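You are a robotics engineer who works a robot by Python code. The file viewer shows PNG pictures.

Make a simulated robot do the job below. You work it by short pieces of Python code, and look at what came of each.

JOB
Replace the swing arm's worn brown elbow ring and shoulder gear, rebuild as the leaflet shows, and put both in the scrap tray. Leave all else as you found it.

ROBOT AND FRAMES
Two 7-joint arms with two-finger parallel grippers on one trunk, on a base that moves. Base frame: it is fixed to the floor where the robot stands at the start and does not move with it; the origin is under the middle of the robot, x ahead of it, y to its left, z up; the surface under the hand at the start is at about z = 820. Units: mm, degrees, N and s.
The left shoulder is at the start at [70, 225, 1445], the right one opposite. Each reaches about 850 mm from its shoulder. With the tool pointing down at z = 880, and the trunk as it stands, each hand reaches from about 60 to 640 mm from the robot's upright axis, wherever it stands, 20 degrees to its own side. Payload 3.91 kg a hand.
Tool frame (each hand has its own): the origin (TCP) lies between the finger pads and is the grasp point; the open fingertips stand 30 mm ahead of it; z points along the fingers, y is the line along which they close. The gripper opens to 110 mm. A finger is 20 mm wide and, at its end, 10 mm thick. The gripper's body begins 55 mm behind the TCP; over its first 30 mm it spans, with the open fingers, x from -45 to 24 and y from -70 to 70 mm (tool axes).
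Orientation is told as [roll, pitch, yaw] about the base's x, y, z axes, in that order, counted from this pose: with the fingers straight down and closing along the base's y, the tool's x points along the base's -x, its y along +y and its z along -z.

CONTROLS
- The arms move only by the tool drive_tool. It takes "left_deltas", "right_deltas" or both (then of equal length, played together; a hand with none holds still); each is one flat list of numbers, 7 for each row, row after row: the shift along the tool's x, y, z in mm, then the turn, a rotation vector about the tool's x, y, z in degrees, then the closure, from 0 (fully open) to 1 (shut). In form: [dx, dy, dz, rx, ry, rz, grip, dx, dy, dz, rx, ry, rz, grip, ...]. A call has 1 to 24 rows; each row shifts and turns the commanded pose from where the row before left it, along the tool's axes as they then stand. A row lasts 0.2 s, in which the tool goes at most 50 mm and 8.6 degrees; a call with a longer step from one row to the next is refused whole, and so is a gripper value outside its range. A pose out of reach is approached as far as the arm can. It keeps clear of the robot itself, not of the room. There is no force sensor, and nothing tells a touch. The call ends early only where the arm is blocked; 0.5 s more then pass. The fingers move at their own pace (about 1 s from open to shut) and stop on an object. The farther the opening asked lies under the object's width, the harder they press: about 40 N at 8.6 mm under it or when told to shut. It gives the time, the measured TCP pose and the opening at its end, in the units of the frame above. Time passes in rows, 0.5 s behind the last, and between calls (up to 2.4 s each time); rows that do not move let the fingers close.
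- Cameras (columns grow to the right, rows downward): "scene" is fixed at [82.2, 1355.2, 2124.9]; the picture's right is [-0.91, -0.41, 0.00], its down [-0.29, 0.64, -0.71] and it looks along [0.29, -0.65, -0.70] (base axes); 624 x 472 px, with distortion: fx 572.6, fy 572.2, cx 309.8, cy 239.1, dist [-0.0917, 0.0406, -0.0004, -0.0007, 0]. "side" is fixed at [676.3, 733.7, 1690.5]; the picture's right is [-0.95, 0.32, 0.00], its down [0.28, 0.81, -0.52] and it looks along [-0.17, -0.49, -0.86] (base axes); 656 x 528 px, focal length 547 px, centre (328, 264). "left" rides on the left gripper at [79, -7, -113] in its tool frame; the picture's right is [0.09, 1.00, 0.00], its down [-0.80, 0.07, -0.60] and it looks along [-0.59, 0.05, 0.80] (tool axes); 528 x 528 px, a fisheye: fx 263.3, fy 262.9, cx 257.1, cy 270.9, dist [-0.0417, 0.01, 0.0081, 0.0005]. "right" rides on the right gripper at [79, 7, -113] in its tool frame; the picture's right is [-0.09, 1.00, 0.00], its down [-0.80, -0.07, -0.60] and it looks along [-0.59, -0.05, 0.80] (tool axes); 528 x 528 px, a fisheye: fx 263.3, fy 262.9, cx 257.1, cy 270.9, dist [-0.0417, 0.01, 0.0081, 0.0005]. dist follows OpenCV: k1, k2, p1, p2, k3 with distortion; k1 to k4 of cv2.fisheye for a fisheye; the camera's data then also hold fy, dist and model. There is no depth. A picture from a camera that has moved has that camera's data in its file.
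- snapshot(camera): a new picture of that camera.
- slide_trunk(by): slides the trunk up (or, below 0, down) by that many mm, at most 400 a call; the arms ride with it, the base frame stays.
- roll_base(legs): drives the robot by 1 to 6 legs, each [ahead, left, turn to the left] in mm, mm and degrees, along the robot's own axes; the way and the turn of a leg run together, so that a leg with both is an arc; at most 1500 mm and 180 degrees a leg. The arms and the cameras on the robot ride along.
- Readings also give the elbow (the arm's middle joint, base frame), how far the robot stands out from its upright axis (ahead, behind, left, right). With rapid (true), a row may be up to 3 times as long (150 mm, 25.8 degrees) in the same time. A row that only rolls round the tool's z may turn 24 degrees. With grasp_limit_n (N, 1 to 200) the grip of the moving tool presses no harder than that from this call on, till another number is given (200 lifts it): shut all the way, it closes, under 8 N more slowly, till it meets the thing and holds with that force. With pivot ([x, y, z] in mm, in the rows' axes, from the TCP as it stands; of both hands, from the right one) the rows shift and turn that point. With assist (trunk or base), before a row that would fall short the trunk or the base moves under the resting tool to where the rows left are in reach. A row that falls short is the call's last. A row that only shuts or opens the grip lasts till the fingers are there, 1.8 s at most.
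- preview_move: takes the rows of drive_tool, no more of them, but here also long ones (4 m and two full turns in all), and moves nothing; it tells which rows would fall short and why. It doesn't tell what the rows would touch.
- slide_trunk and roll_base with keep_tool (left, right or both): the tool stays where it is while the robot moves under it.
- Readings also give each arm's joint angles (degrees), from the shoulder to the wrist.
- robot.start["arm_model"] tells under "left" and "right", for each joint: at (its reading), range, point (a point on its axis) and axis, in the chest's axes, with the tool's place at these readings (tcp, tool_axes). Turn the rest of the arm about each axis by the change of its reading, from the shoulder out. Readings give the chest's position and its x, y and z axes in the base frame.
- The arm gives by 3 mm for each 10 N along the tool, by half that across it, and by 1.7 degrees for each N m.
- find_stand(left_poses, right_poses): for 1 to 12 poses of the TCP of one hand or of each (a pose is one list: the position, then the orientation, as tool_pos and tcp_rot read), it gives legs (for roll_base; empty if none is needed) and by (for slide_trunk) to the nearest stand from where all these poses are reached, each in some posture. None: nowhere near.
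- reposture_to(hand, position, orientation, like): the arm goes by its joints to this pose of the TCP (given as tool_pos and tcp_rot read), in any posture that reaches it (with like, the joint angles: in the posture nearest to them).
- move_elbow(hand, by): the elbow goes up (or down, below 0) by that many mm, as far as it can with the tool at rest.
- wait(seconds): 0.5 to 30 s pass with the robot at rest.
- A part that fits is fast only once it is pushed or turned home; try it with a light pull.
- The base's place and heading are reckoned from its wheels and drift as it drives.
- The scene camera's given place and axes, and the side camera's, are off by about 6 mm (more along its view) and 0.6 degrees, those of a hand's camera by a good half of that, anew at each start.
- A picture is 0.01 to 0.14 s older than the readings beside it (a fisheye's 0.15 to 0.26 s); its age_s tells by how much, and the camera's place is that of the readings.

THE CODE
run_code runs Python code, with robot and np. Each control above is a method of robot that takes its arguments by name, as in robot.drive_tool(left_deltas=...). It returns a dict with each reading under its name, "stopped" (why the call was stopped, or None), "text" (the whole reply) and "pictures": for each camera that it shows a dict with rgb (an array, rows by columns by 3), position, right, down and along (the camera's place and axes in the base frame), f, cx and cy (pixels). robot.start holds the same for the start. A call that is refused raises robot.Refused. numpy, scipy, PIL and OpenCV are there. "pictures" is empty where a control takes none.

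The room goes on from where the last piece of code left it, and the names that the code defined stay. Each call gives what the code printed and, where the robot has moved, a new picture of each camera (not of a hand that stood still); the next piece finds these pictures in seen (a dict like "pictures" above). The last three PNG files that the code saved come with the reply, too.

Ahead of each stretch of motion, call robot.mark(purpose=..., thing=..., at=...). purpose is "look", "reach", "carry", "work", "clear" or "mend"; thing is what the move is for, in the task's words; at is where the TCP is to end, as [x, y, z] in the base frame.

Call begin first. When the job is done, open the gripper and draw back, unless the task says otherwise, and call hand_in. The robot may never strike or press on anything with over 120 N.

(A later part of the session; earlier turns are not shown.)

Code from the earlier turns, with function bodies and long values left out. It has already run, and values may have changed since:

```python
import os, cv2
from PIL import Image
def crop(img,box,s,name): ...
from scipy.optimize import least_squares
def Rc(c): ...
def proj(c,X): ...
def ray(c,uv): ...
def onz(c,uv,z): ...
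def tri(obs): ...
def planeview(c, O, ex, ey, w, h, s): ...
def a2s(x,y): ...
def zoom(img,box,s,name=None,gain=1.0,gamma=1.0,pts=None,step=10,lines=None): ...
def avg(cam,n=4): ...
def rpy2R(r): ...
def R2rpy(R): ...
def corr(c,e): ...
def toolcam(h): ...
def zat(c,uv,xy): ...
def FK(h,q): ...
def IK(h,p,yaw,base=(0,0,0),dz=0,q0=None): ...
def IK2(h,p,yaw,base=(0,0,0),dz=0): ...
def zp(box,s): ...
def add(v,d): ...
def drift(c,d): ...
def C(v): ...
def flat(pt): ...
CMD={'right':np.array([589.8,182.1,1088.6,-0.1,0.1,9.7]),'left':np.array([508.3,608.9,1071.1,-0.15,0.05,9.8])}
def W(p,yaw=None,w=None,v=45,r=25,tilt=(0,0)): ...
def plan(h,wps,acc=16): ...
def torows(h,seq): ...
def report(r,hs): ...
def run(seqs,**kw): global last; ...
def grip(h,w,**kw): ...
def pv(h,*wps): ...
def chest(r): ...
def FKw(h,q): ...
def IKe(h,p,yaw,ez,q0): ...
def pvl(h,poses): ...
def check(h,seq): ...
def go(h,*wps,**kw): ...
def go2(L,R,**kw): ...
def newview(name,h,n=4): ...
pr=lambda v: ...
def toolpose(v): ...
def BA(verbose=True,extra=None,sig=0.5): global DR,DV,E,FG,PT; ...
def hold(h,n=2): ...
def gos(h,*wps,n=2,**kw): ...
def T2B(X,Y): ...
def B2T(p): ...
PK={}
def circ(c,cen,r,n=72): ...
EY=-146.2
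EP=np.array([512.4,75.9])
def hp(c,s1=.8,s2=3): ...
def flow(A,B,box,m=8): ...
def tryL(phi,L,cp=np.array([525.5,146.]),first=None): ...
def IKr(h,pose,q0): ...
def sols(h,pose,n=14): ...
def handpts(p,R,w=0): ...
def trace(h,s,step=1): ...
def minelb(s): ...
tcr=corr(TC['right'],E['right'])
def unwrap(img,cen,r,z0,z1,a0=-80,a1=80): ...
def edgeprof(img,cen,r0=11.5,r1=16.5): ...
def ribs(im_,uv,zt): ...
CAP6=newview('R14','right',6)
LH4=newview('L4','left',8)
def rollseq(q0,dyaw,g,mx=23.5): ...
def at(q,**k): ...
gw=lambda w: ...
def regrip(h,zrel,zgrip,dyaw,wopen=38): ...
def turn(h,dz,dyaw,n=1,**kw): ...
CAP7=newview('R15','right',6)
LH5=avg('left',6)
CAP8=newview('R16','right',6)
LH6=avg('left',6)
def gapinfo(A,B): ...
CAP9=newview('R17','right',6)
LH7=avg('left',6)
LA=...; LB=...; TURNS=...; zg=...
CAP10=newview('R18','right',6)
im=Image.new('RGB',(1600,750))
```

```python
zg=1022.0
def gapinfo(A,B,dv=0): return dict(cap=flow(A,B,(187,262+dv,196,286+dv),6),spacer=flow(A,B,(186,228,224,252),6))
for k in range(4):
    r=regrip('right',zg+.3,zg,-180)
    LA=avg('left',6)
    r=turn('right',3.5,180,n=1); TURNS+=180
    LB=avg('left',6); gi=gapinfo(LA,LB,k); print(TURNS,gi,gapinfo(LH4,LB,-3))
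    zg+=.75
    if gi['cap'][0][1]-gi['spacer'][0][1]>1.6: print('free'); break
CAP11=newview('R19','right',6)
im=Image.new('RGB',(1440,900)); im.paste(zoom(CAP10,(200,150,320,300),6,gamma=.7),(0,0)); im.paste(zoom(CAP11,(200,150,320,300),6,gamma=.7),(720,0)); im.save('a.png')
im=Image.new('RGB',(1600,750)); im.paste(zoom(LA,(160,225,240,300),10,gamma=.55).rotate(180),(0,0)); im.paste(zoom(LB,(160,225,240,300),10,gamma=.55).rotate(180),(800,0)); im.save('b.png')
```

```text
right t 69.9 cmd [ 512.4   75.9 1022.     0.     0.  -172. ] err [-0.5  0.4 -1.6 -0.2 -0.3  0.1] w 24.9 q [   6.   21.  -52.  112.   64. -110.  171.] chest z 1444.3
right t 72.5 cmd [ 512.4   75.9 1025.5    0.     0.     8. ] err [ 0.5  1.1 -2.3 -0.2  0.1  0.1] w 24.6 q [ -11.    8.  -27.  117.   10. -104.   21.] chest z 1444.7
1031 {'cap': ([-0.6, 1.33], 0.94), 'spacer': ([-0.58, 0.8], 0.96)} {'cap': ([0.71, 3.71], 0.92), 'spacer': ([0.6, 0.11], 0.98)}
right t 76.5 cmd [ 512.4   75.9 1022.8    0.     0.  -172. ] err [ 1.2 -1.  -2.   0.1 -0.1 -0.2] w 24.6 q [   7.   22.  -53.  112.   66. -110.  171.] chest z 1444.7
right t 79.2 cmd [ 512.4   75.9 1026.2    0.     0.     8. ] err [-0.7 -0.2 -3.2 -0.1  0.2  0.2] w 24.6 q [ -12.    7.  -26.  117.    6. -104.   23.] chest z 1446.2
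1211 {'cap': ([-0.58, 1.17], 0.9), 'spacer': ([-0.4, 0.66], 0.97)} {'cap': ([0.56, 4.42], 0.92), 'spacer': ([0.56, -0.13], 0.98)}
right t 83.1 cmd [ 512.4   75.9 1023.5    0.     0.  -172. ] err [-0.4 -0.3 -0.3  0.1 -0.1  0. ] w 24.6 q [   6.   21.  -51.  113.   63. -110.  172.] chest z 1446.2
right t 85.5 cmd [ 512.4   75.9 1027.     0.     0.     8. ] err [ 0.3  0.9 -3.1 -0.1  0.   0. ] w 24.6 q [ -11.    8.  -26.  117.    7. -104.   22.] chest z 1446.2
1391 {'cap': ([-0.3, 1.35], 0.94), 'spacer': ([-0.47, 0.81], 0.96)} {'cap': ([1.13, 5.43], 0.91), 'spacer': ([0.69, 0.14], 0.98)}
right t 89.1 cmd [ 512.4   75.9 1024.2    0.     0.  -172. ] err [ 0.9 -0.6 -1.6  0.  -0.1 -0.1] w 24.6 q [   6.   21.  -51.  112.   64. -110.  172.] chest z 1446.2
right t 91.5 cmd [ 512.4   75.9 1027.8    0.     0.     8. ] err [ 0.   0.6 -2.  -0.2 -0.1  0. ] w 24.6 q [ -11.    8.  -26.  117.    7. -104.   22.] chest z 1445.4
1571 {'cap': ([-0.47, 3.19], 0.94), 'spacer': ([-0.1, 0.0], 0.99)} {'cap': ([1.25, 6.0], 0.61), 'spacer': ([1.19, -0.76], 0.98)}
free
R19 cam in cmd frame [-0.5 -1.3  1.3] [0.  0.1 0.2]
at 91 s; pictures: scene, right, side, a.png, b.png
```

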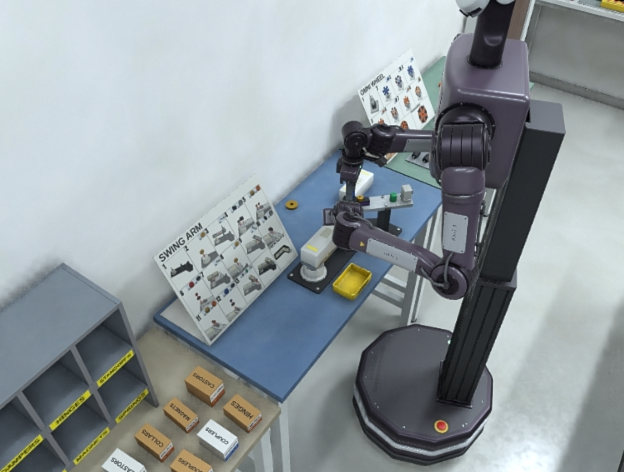

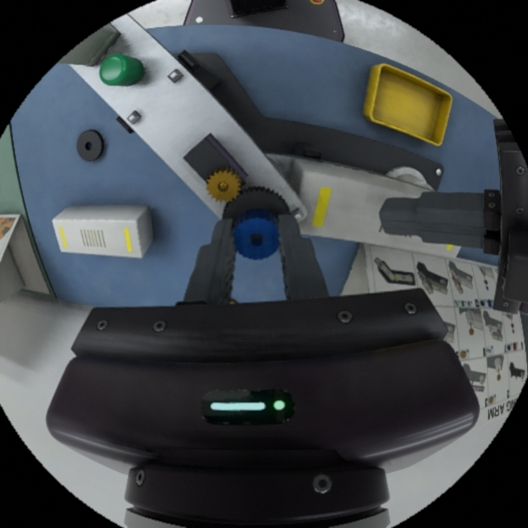

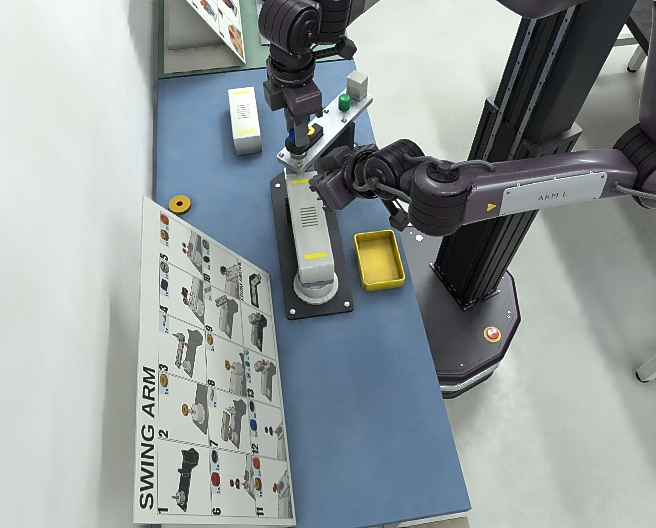

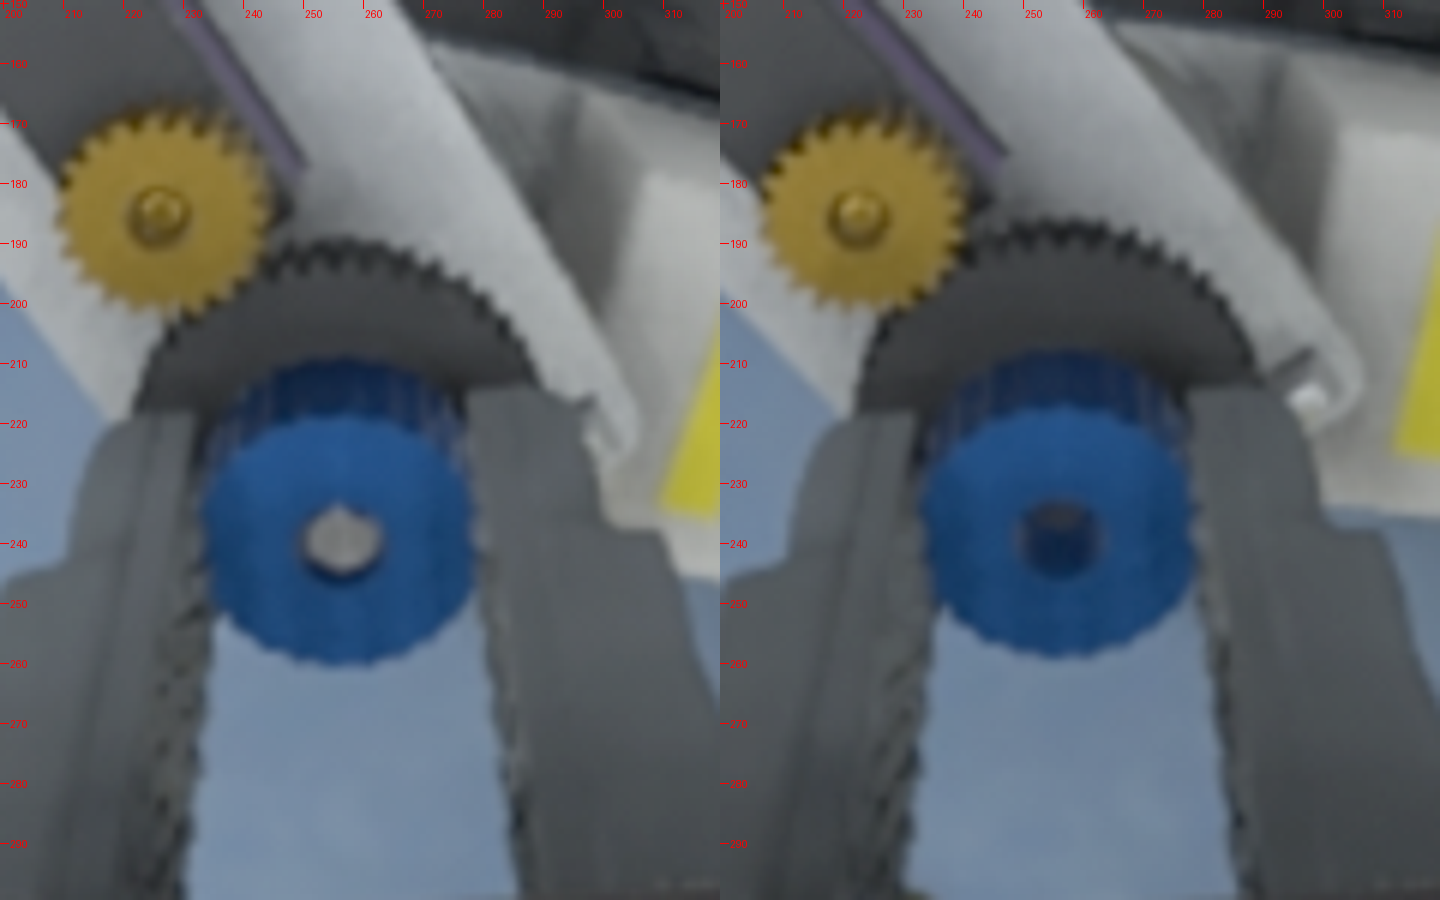

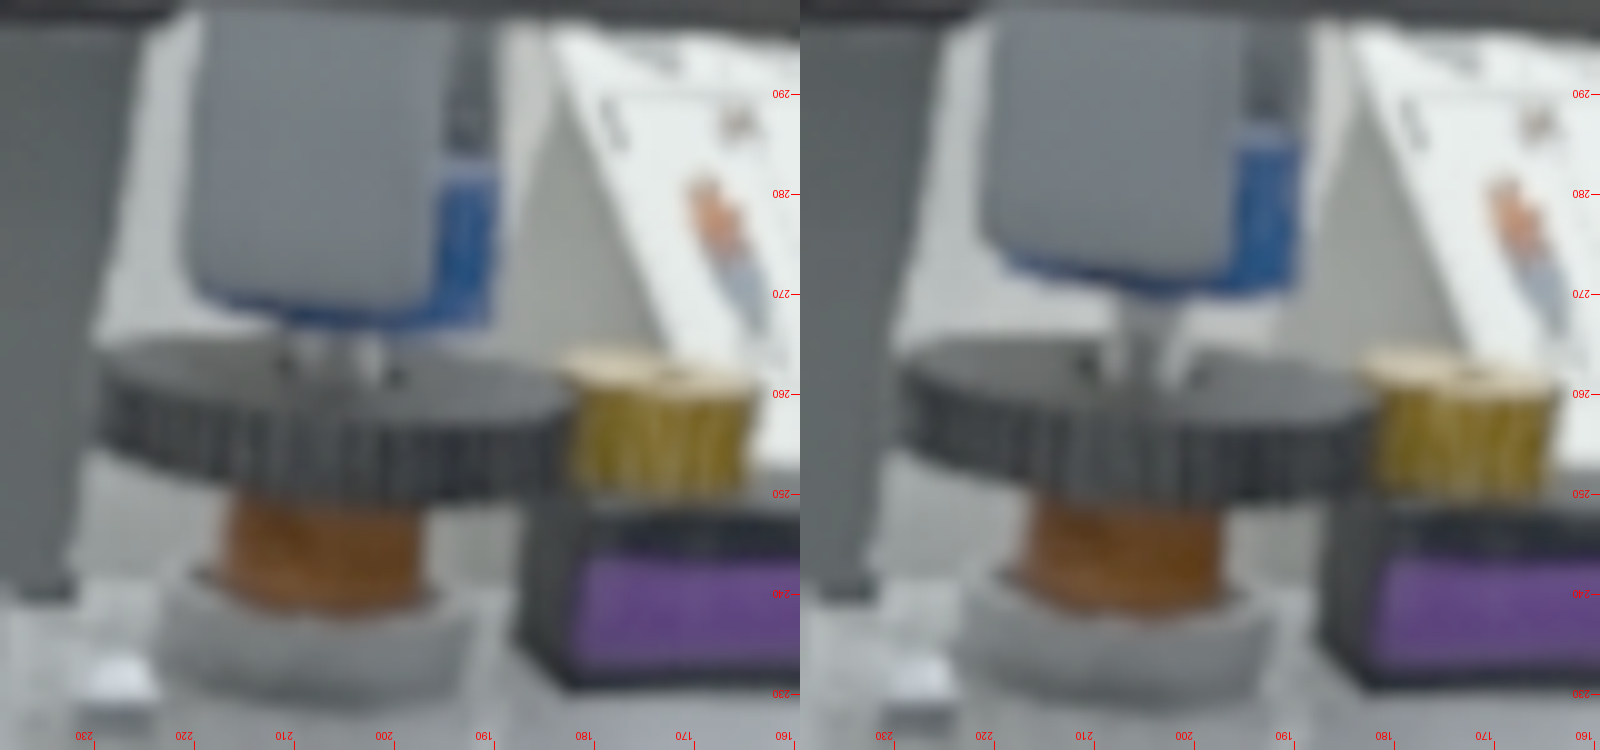

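```python
NUTREF=CAP11
pk=T2B(650,175); print(pk)
robot.mark(purpose='carry',thing='blue thumb nut',at=[float(pk[0]),float(pk[1]),853])
r=gos('right',W([None,None,1048],5,v=14,r=8),W([pk[0],pk[1],1030],-62,r=60),W([pk[0],pk[1],872],-70,r=5),W([pk[0],pk[1],853.4],-70,v=9))
PK['bnut']=CMD['right'].copy(); N0=newview('R20','right'); LS0=avg('left',8); S5=avg('side',4)
zoom(N0,(200,170,320,300),7,'a.png',gamma=.7); zoom(LS0,(160,210,240,300),11,'b.png',gamma=.55).rotate(180).save('b.png')
```

```text
[670.7  57.1]
right t 95.5 cmd [670.7  57.1 853.4   0.    0.  -70. ] err [-1.7  0.8  0.3  0.   0.   0. ] w 24.6 q [ 15.  -8.  -6.  58.  22. -73.  67.] chest z 1445.3
R20 cam in cmd frame [-0.  -1.6 -0.4] [-0.1  0.1 -0.1]
at 96 s; pictures: scene, right, side, a.png, b.png
```

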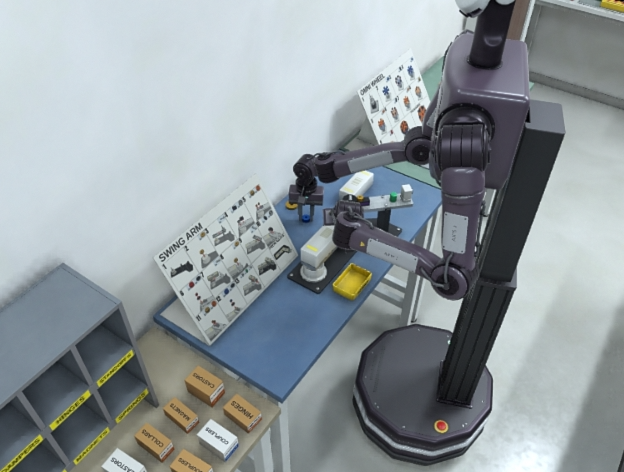

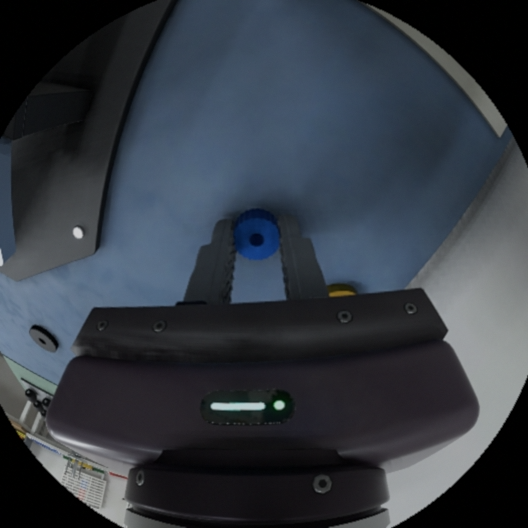

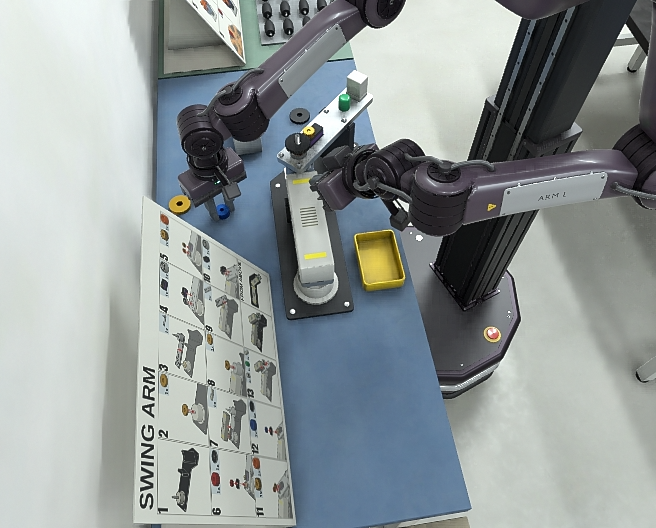

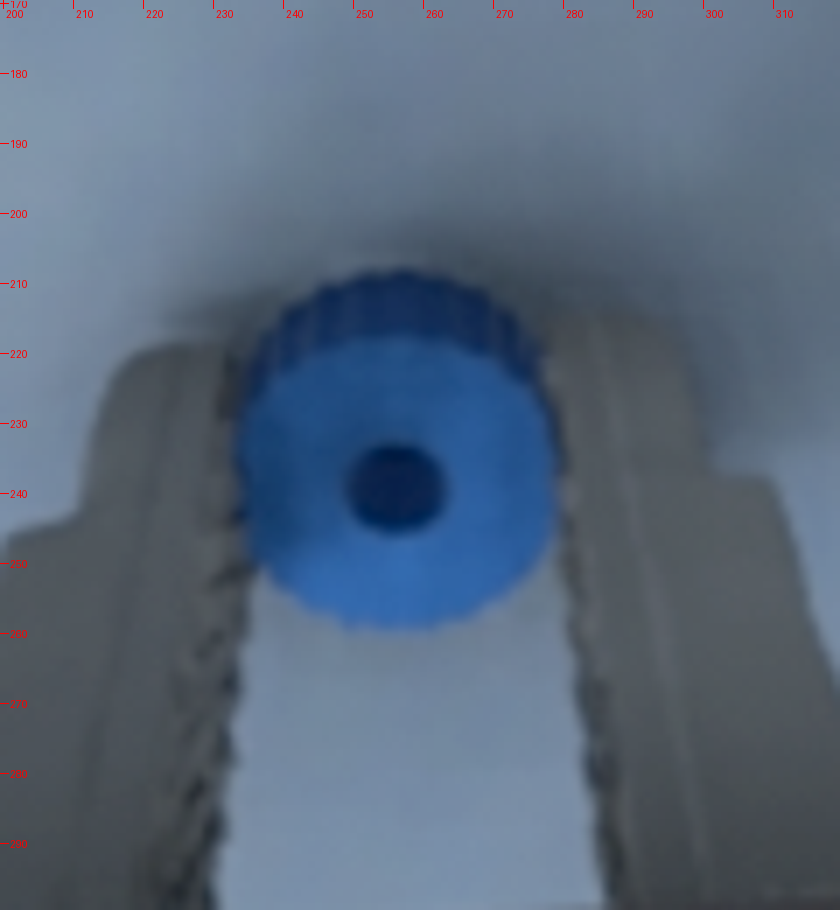

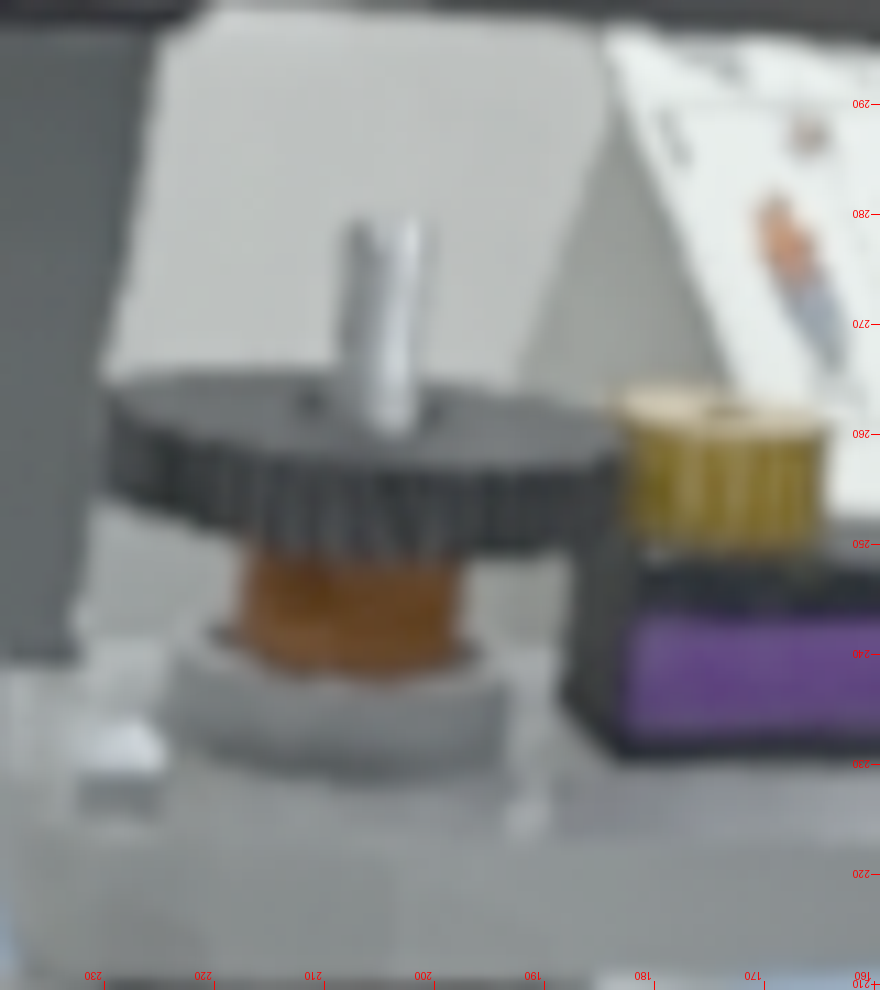

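```python
def release(h,w,n=2): return run({h:[(CMD[h].copy(),gw(w))]*n})
robot.mark(purpose='clear',thing='blue thumb nut',at=[float(pk[0]),float(pk[1]),890])
r=release('right',42); N1=avg('right'); print('nut moved',flow(N0,N1,(240,205,272,255)))
robot.mark(purpose='reach',thing='elbow gear',at=[512.4,75.9,1008])
r=gos('right',W([None,None,900],r=15),W([640,60,1045],-105,w=60,r=60),W([EP[0],EP[1],1045],EY,r=12),W([EP[0],EP[1],1008],EY,v=15),n=1)
Q0=newview('R21','right'); LS1=avg('left',6)
zoom(Q0,(190,150,330,300),7,'a.png',gamma=.7); zoom(LS1,(150,210,250,300),10,'b.png',gamma=.55).rotate(180).save('b.png')
```

```text
right t 96.5 cmd [670.7  57.1 853.4   0.    0.  -70. ] err [ 0.3  1.5 -1.7 -0.1 -0.1  0.2] w 41.9 q [ 15.  -8.  -6.  58.  22. -73.  67.] chest z 1444.2
nut moved ([-1.24, 2.05], 0.93)
right t 100.3 cmd [ 512.4   75.9 1008.     0.     0.  -146.2] err [-0.6 -0.3 -2.1 -0.1  0.1 -0.1] w 59.8 q [   4.   20.  -51.  110.   66. -107.  143.] chest z 1443.5
R21 cam in cmd frame [-1.2  1.   0.1] [-0.   0.2  0.1]
at 100 s; pictures: scene, right, side, a.png, b.png
```

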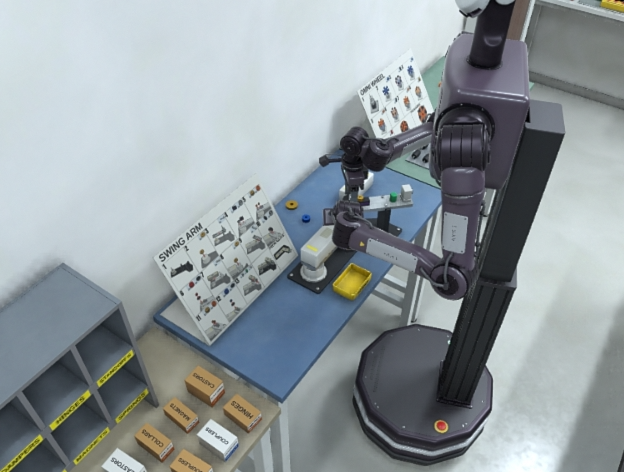

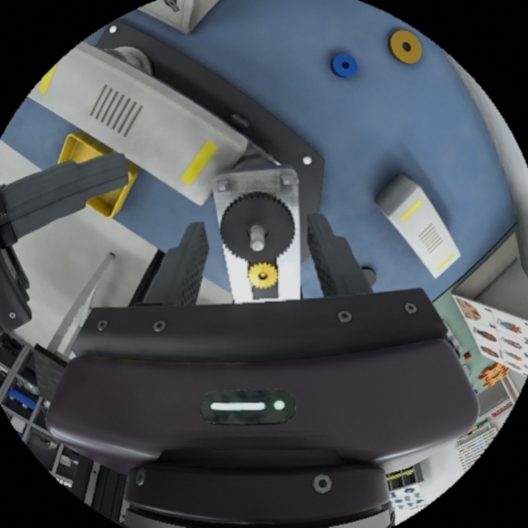

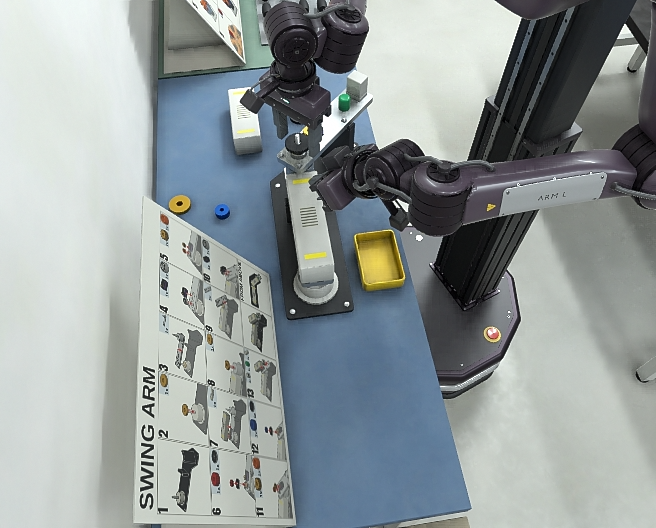

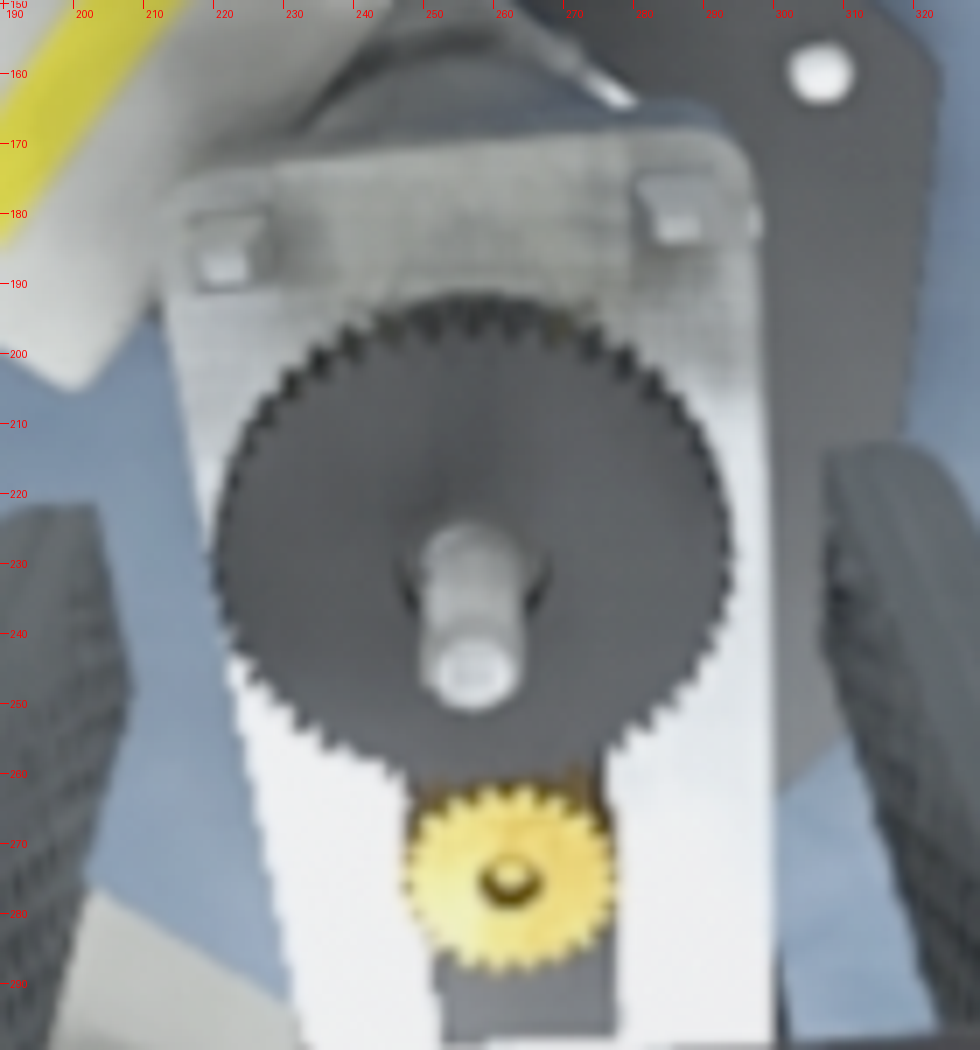

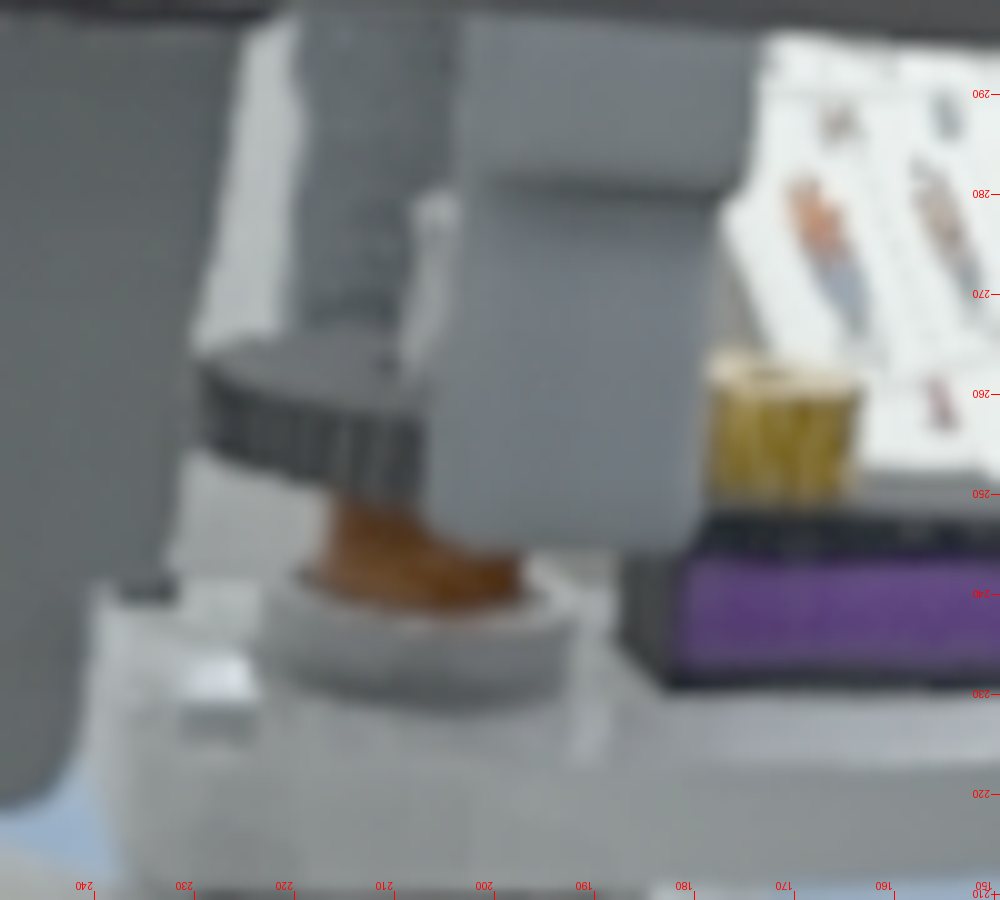

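```python
r=grip('right',0); Q1=newview('R22','right'); LS2=avg('left',4)
def fitcirc(c,img,cen0,r0,angs,pol=None,span=2.5,ch=None):
    # edge points of a horizontal circle (in the camera's frame c), then least-squares centre and radius at fixed z
    A=np.radians(np.array(angs,float)); Rr=np.arange(r0-span,r0+span,.05); AA,RR=np.meshgrid(A,Rr)
    X=np.stack([cen0[0]+RR*np.cos(AA),cen0[1]+RR*np.sin(AA),cen0[2]+0*AA],-1).reshape(-1,3); p=proj(c,X).astype(np.float32)
    u=cv2.remap(img['rgb'].astype(np.float32),p[:,0].reshape(AA.shape),p[:,1].reshape(AA.shape),cv2.INTER_CUBIC)
    d=np.linalg.norm(np.gradient(cv2.GaussianBlur(u,(1,0),sigmaX=0.01,sigmaY=4),axis=0),axis=2); rr=Rr[d[3:-3].argmax(0)+3]
    Pp=np.stack([rr*np.cos(A),rr*np.sin(A)],1)
    s=least_squares(lambda x:np.linalg.norm(Pp-x[:2],axis=1)-x[2],[0,0,r0],loss='soft_l1',f_scale=.2)
    return np.array([cen0[0]+s.x[0],cen0[1]+s.x[1],cen0[2]]),round(s.x[2],2),round(float(np.median(np.abs(s.fun))),2)
zoom(Q1,(200,180,315,270),9,'a.png',gamma=.7,lines=[circ(tcr,[0,0,23],22),circ(tcr,[0,0,23],5.5),circ(tcr,[0,0,7],4)])
pk=T2B(650,112)
robot.mark(purpose='carry',thing='elbow gear',at=[float(pk[0]),float(pk[1]),851])
r=gos('right',W([None,None,1048],v=12,r=8),W([pk[0],pk[1],1030],-135,r=60),W([pk[0],pk[1],870],-135,r=5),W([pk[0],pk[1],851.3],-135,v=9))
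PK['egear']=CMD['right'].copy(); Q2=newview('R23','right'); LS3=avg('left',8)
print(flow(Q1,Q2,(235,188,280,210)))
zoom(Q2,(200,180,315,270),9,'b.png',gamma=.7,lines=[circ(tcr,[0,0,23],22),circ(tcr,[0,0,23],5.5)])
zoom(LS3,(160,210,240,300),11,'c.png',gamma=.55).rotate(180).save('c.png')
```

```text
right t 101.5 cmd [ 512.4   75.9 1008.     0.     0.  -146.2] err [-0.5 -0.8 -0.5 -0.1  0.   0. ] w 40.2 q [   4.   20.  -51.  110.   66. -108.  143.] chest z 1443.5
R22 cam in cmd frame [-1.7  1.3  0.4] [0.1 0.2 0. ]
right t 105.6 cmd [ 659.6   -4.9  851.3    0.     0.  -135. ] err [-0.1  2.4 -0.1 -0.1  0.1 -0.2] w 40.2 q [ 10.  -7.   1.  65.  26. -73. 121.] chest z 1444.7
R23 cam in cmd frame [-0.8 -0.3  0.1] [-0.   0.2 -0.1]
([-0.06, -0.06], 0.78)
at 106 s; pictures: scene, right, side, a.png, b.png, c.png
```

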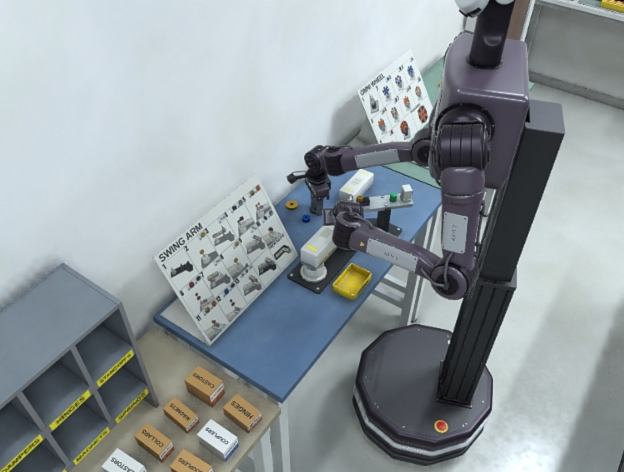

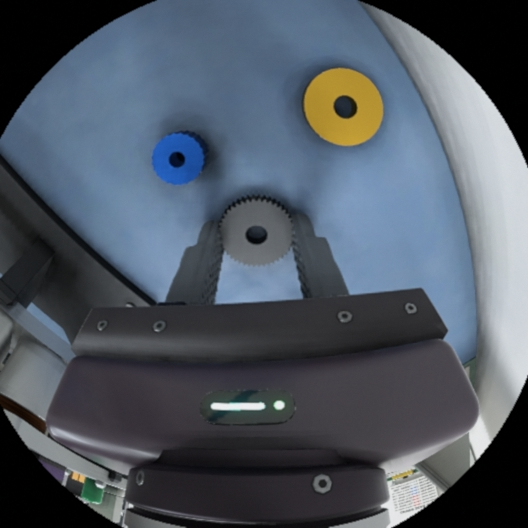

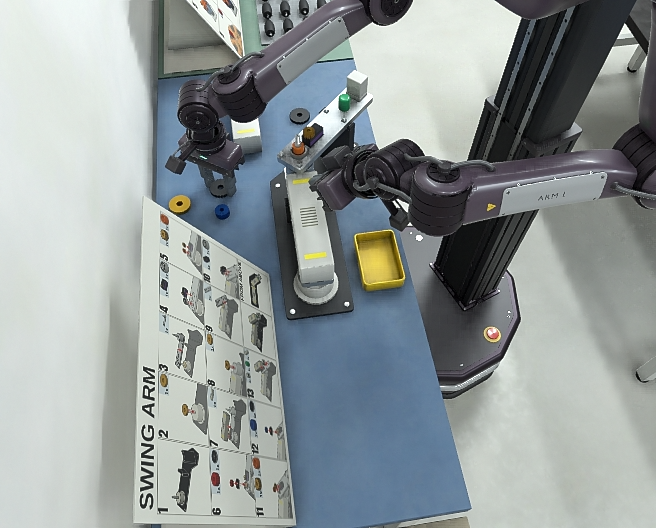

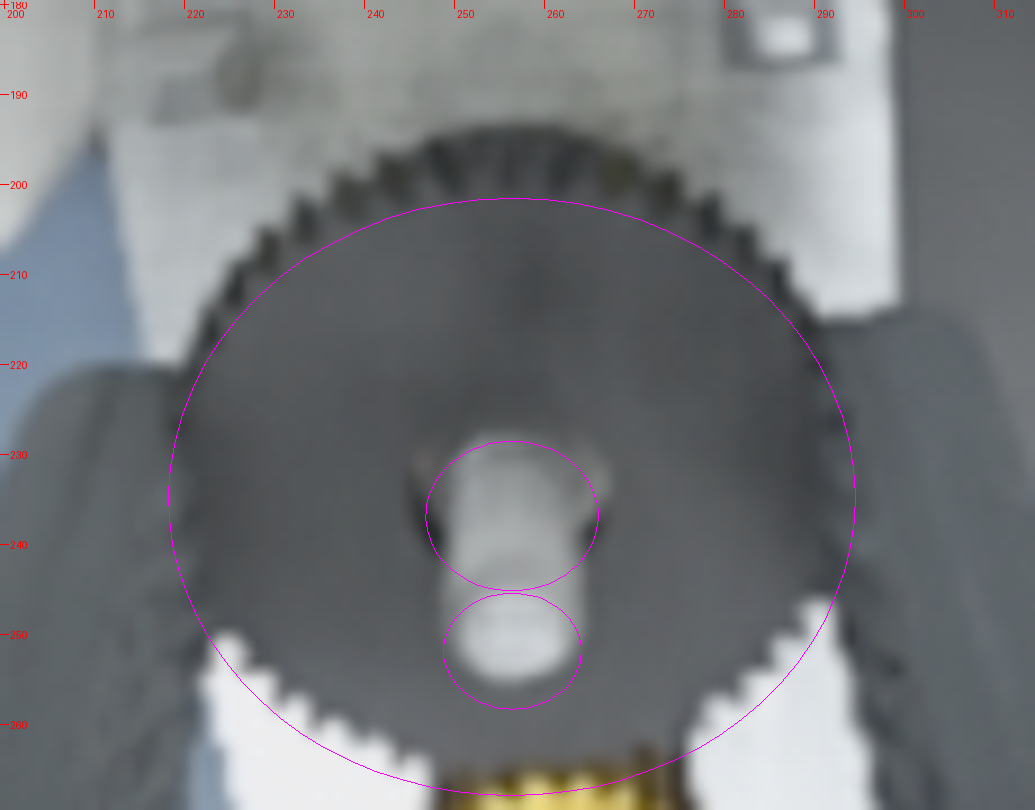

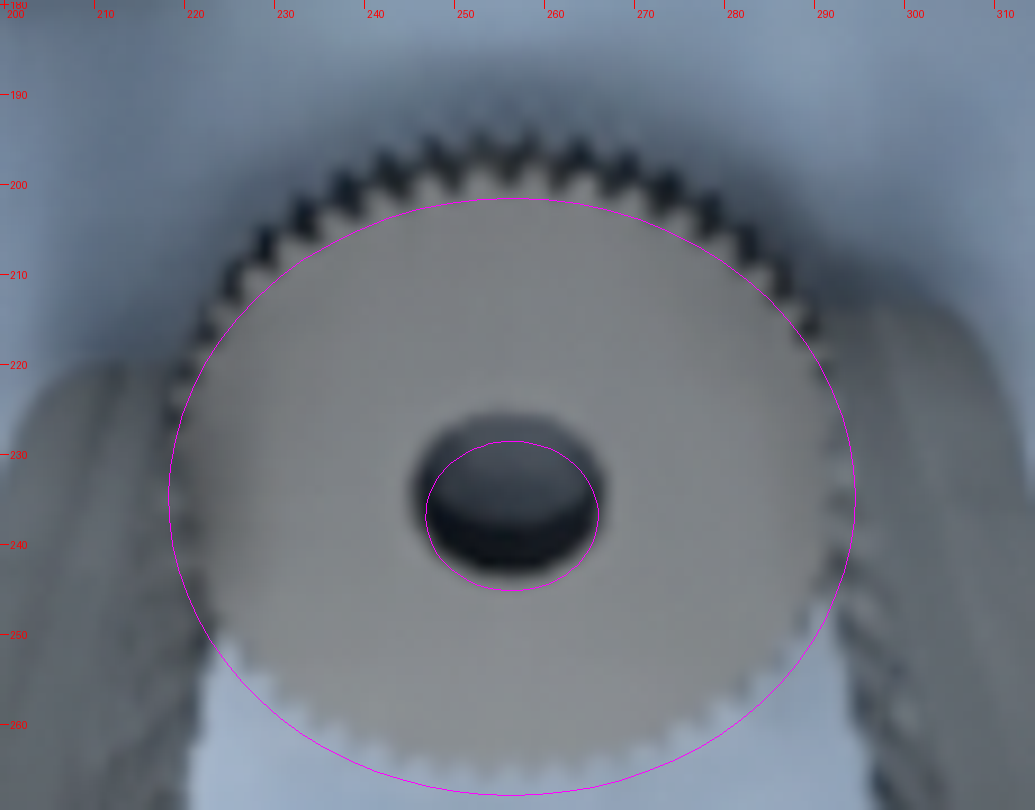

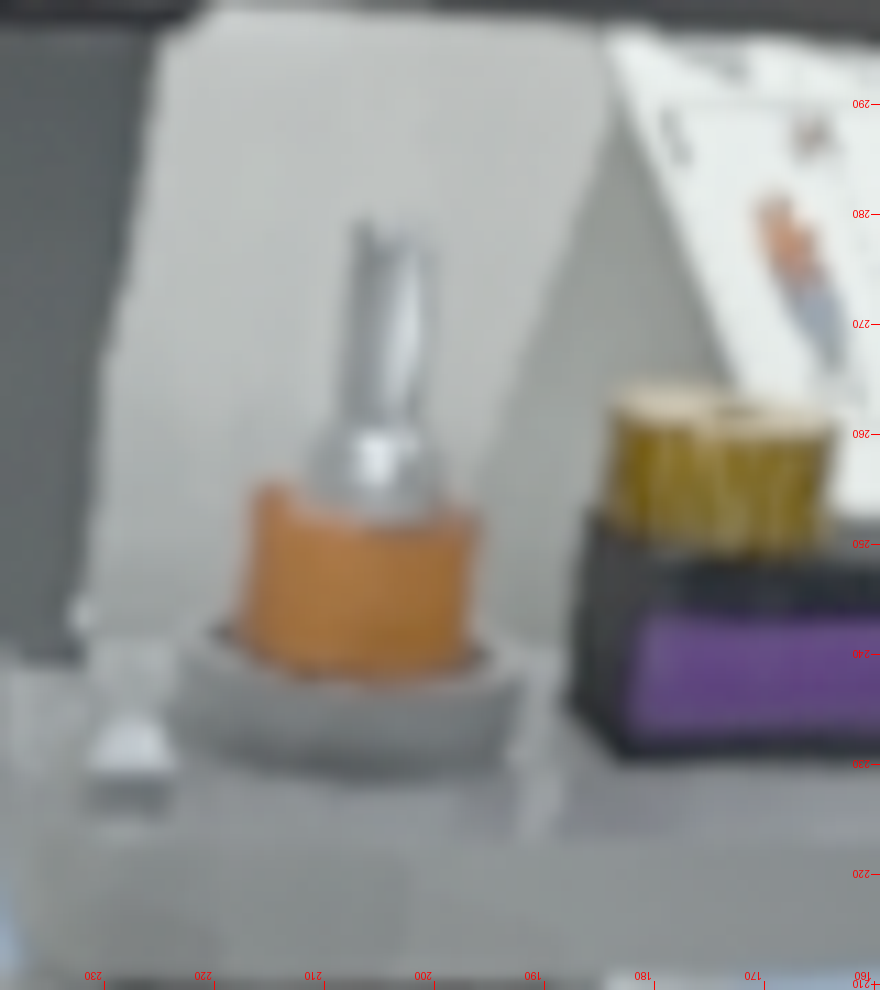

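```python
robot.mark(purpose='clear',thing='elbow gear',at=[float(pk[0]),float(pk[1]),890])
r=release('right',58); Q3=avg('right'); print('gear moved',flow(Q2,Q3,(235,188,280,250)))
EP=np.array([513.4,76.4])
robot.mark(purpose='reach',thing='orange spacer on the elbow',at=[513.4,76.4,996])
r=gos('right',W([None,None,900],r=15),W([630,10,1045],-140,w=36,r=60),W([EP[0],EP[1],1045],EY,r=12),W([EP[0],EP[1],996],EY,v=15),n=0)
r=grip('right',0); U1=newview('R24','right'); LS4=avg('left',4)
zoom(U1,(200,170,315,280),8,'a.png',gamma=.7,lines=[circ(tcr,[0,0,19.5],10)]); zoom(LS4,(160,210,240,300),11,'b.png',gamma=.55).rotate(180).save('b.png')
```

```text
right t 106.6 cmd [ 659.6   -4.9  851.3    0.     0.  -135. ] err [-0.3  2.6 -0.5 -0.1  0.  -0.2] w 58.0 q [ 10.  -7.   1.  65.  26. -73. 121.] chest z 1444.7
gear moved ([1.0, 0.15], 0.99)
right t 109.9 cmd [ 513.4   76.4  996.     0.     0.  -146.2] err [ 0.  -1.8 -2.7  0.  -0.1  0.1] w 36.3 q [  -5.   14.  -39.  110.   45. -101.  152.] chest z 1444.7
right t 110.6 cmd [ 513.4   76.4  996.     0.     0.  -146.2] err [ 0.2 -1.6 -3.1  0.  -0.2  0.1] w 28.7 q [  -5.   14.  -39.  110.   45. -101.  152.] chest z 1444.7
R24 cam in cmd frame [-1.4  1.4  1.8] [0.2 0.1 0.3]
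at 111 s; pictures: scene, right, side, a.png, b.png
```

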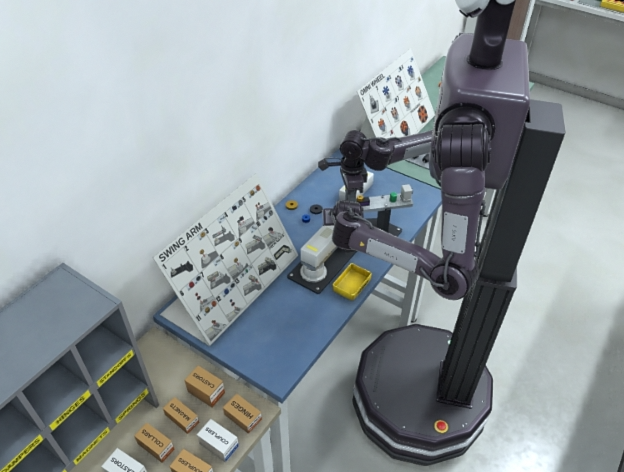

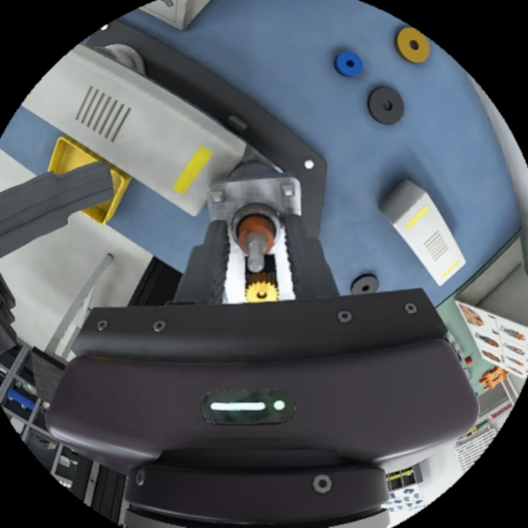

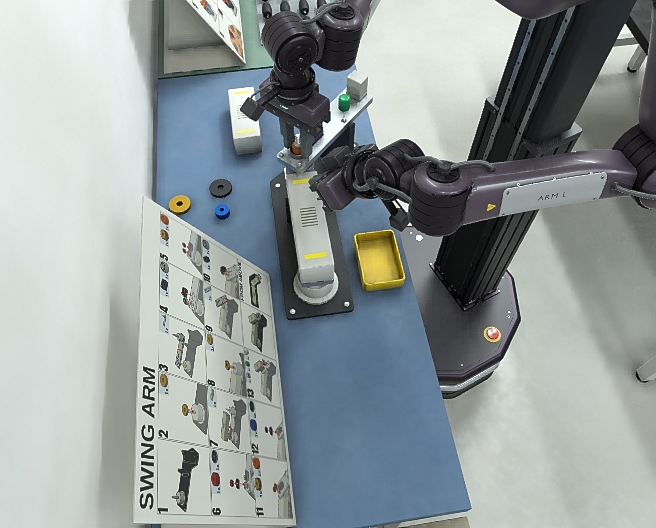

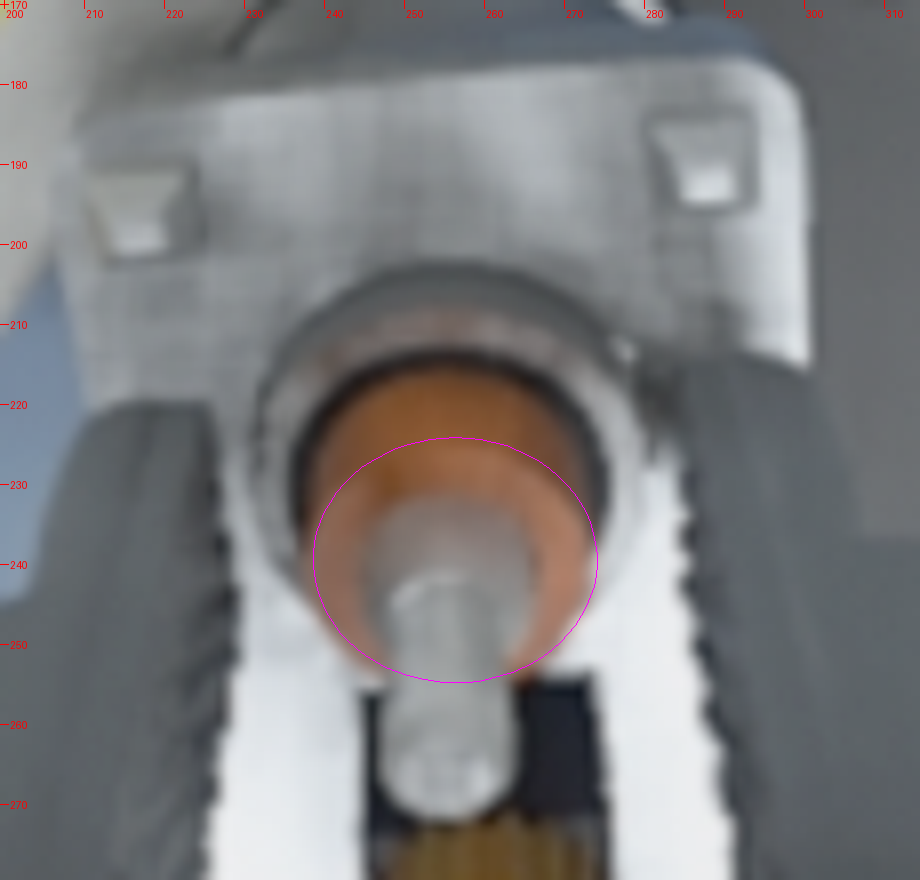

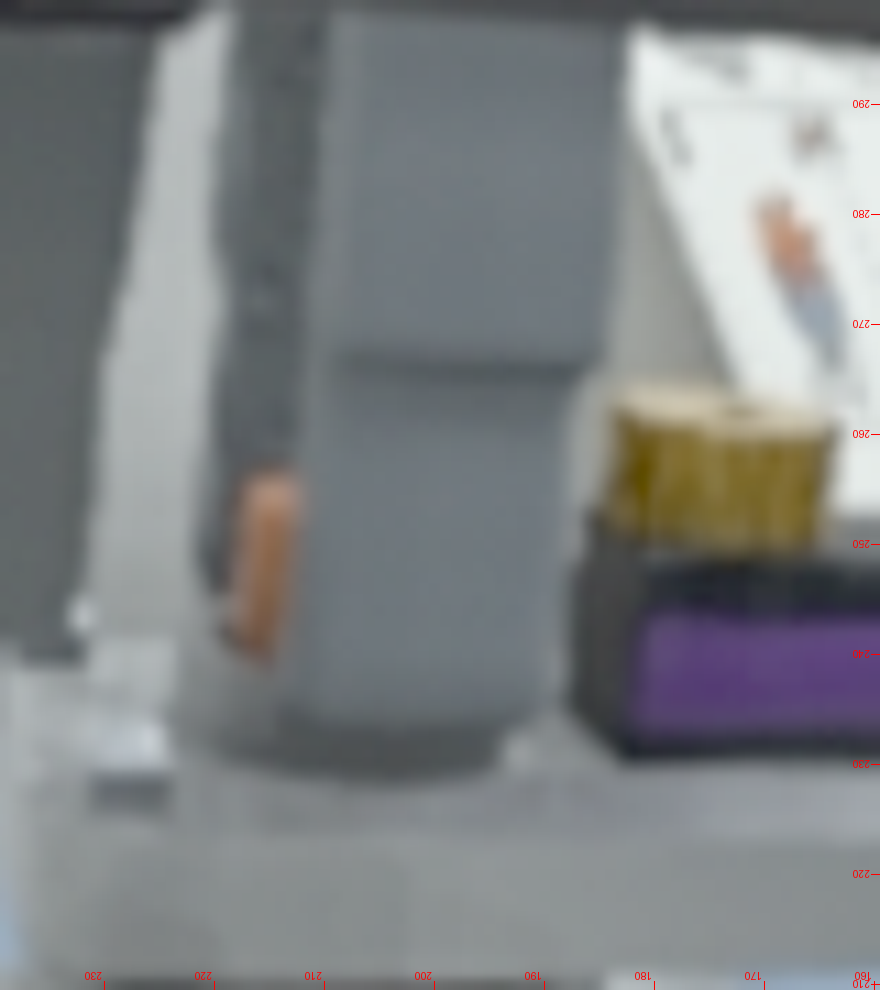

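```python
robot.mark(purpose='mend',thing='orange spacer on the elbow',at=[513.4,76.4,1000])
q=CMD['right'].copy(); q2=at(q,z=999.5)
r=run({'right':[(q,gw(34)),(q2,gw(34)),(q2,gw(34)),(q2,1.)]})
U1=newview('R25','right'); LS4=avg('left',4)
zoom(U1,(200,170,315,280),8,'a.png',gamma=.7,lines=[circ(tcr,[0,0,22],10)]); zoom(LS4,(160,210,240,300),11,'b.png',gamma=.55).rotate(180).save('b.png')
```

```text
right t 112.5 cmd [ 513.4   76.4  999.5    0.     0.  -146.2] err [ 0.2 -0.9 -2.8  0.   0.   0. ] w 18.7 q [  -4.   14.  -40.  111.   45. -102.  153.] chest z 1444.7
R25 cam in cmd frame [-1.9  1.1  2.7] [-0.   0.1  0.2]
at 113 s; pictures: scene, right, side, a.png, b.png
```

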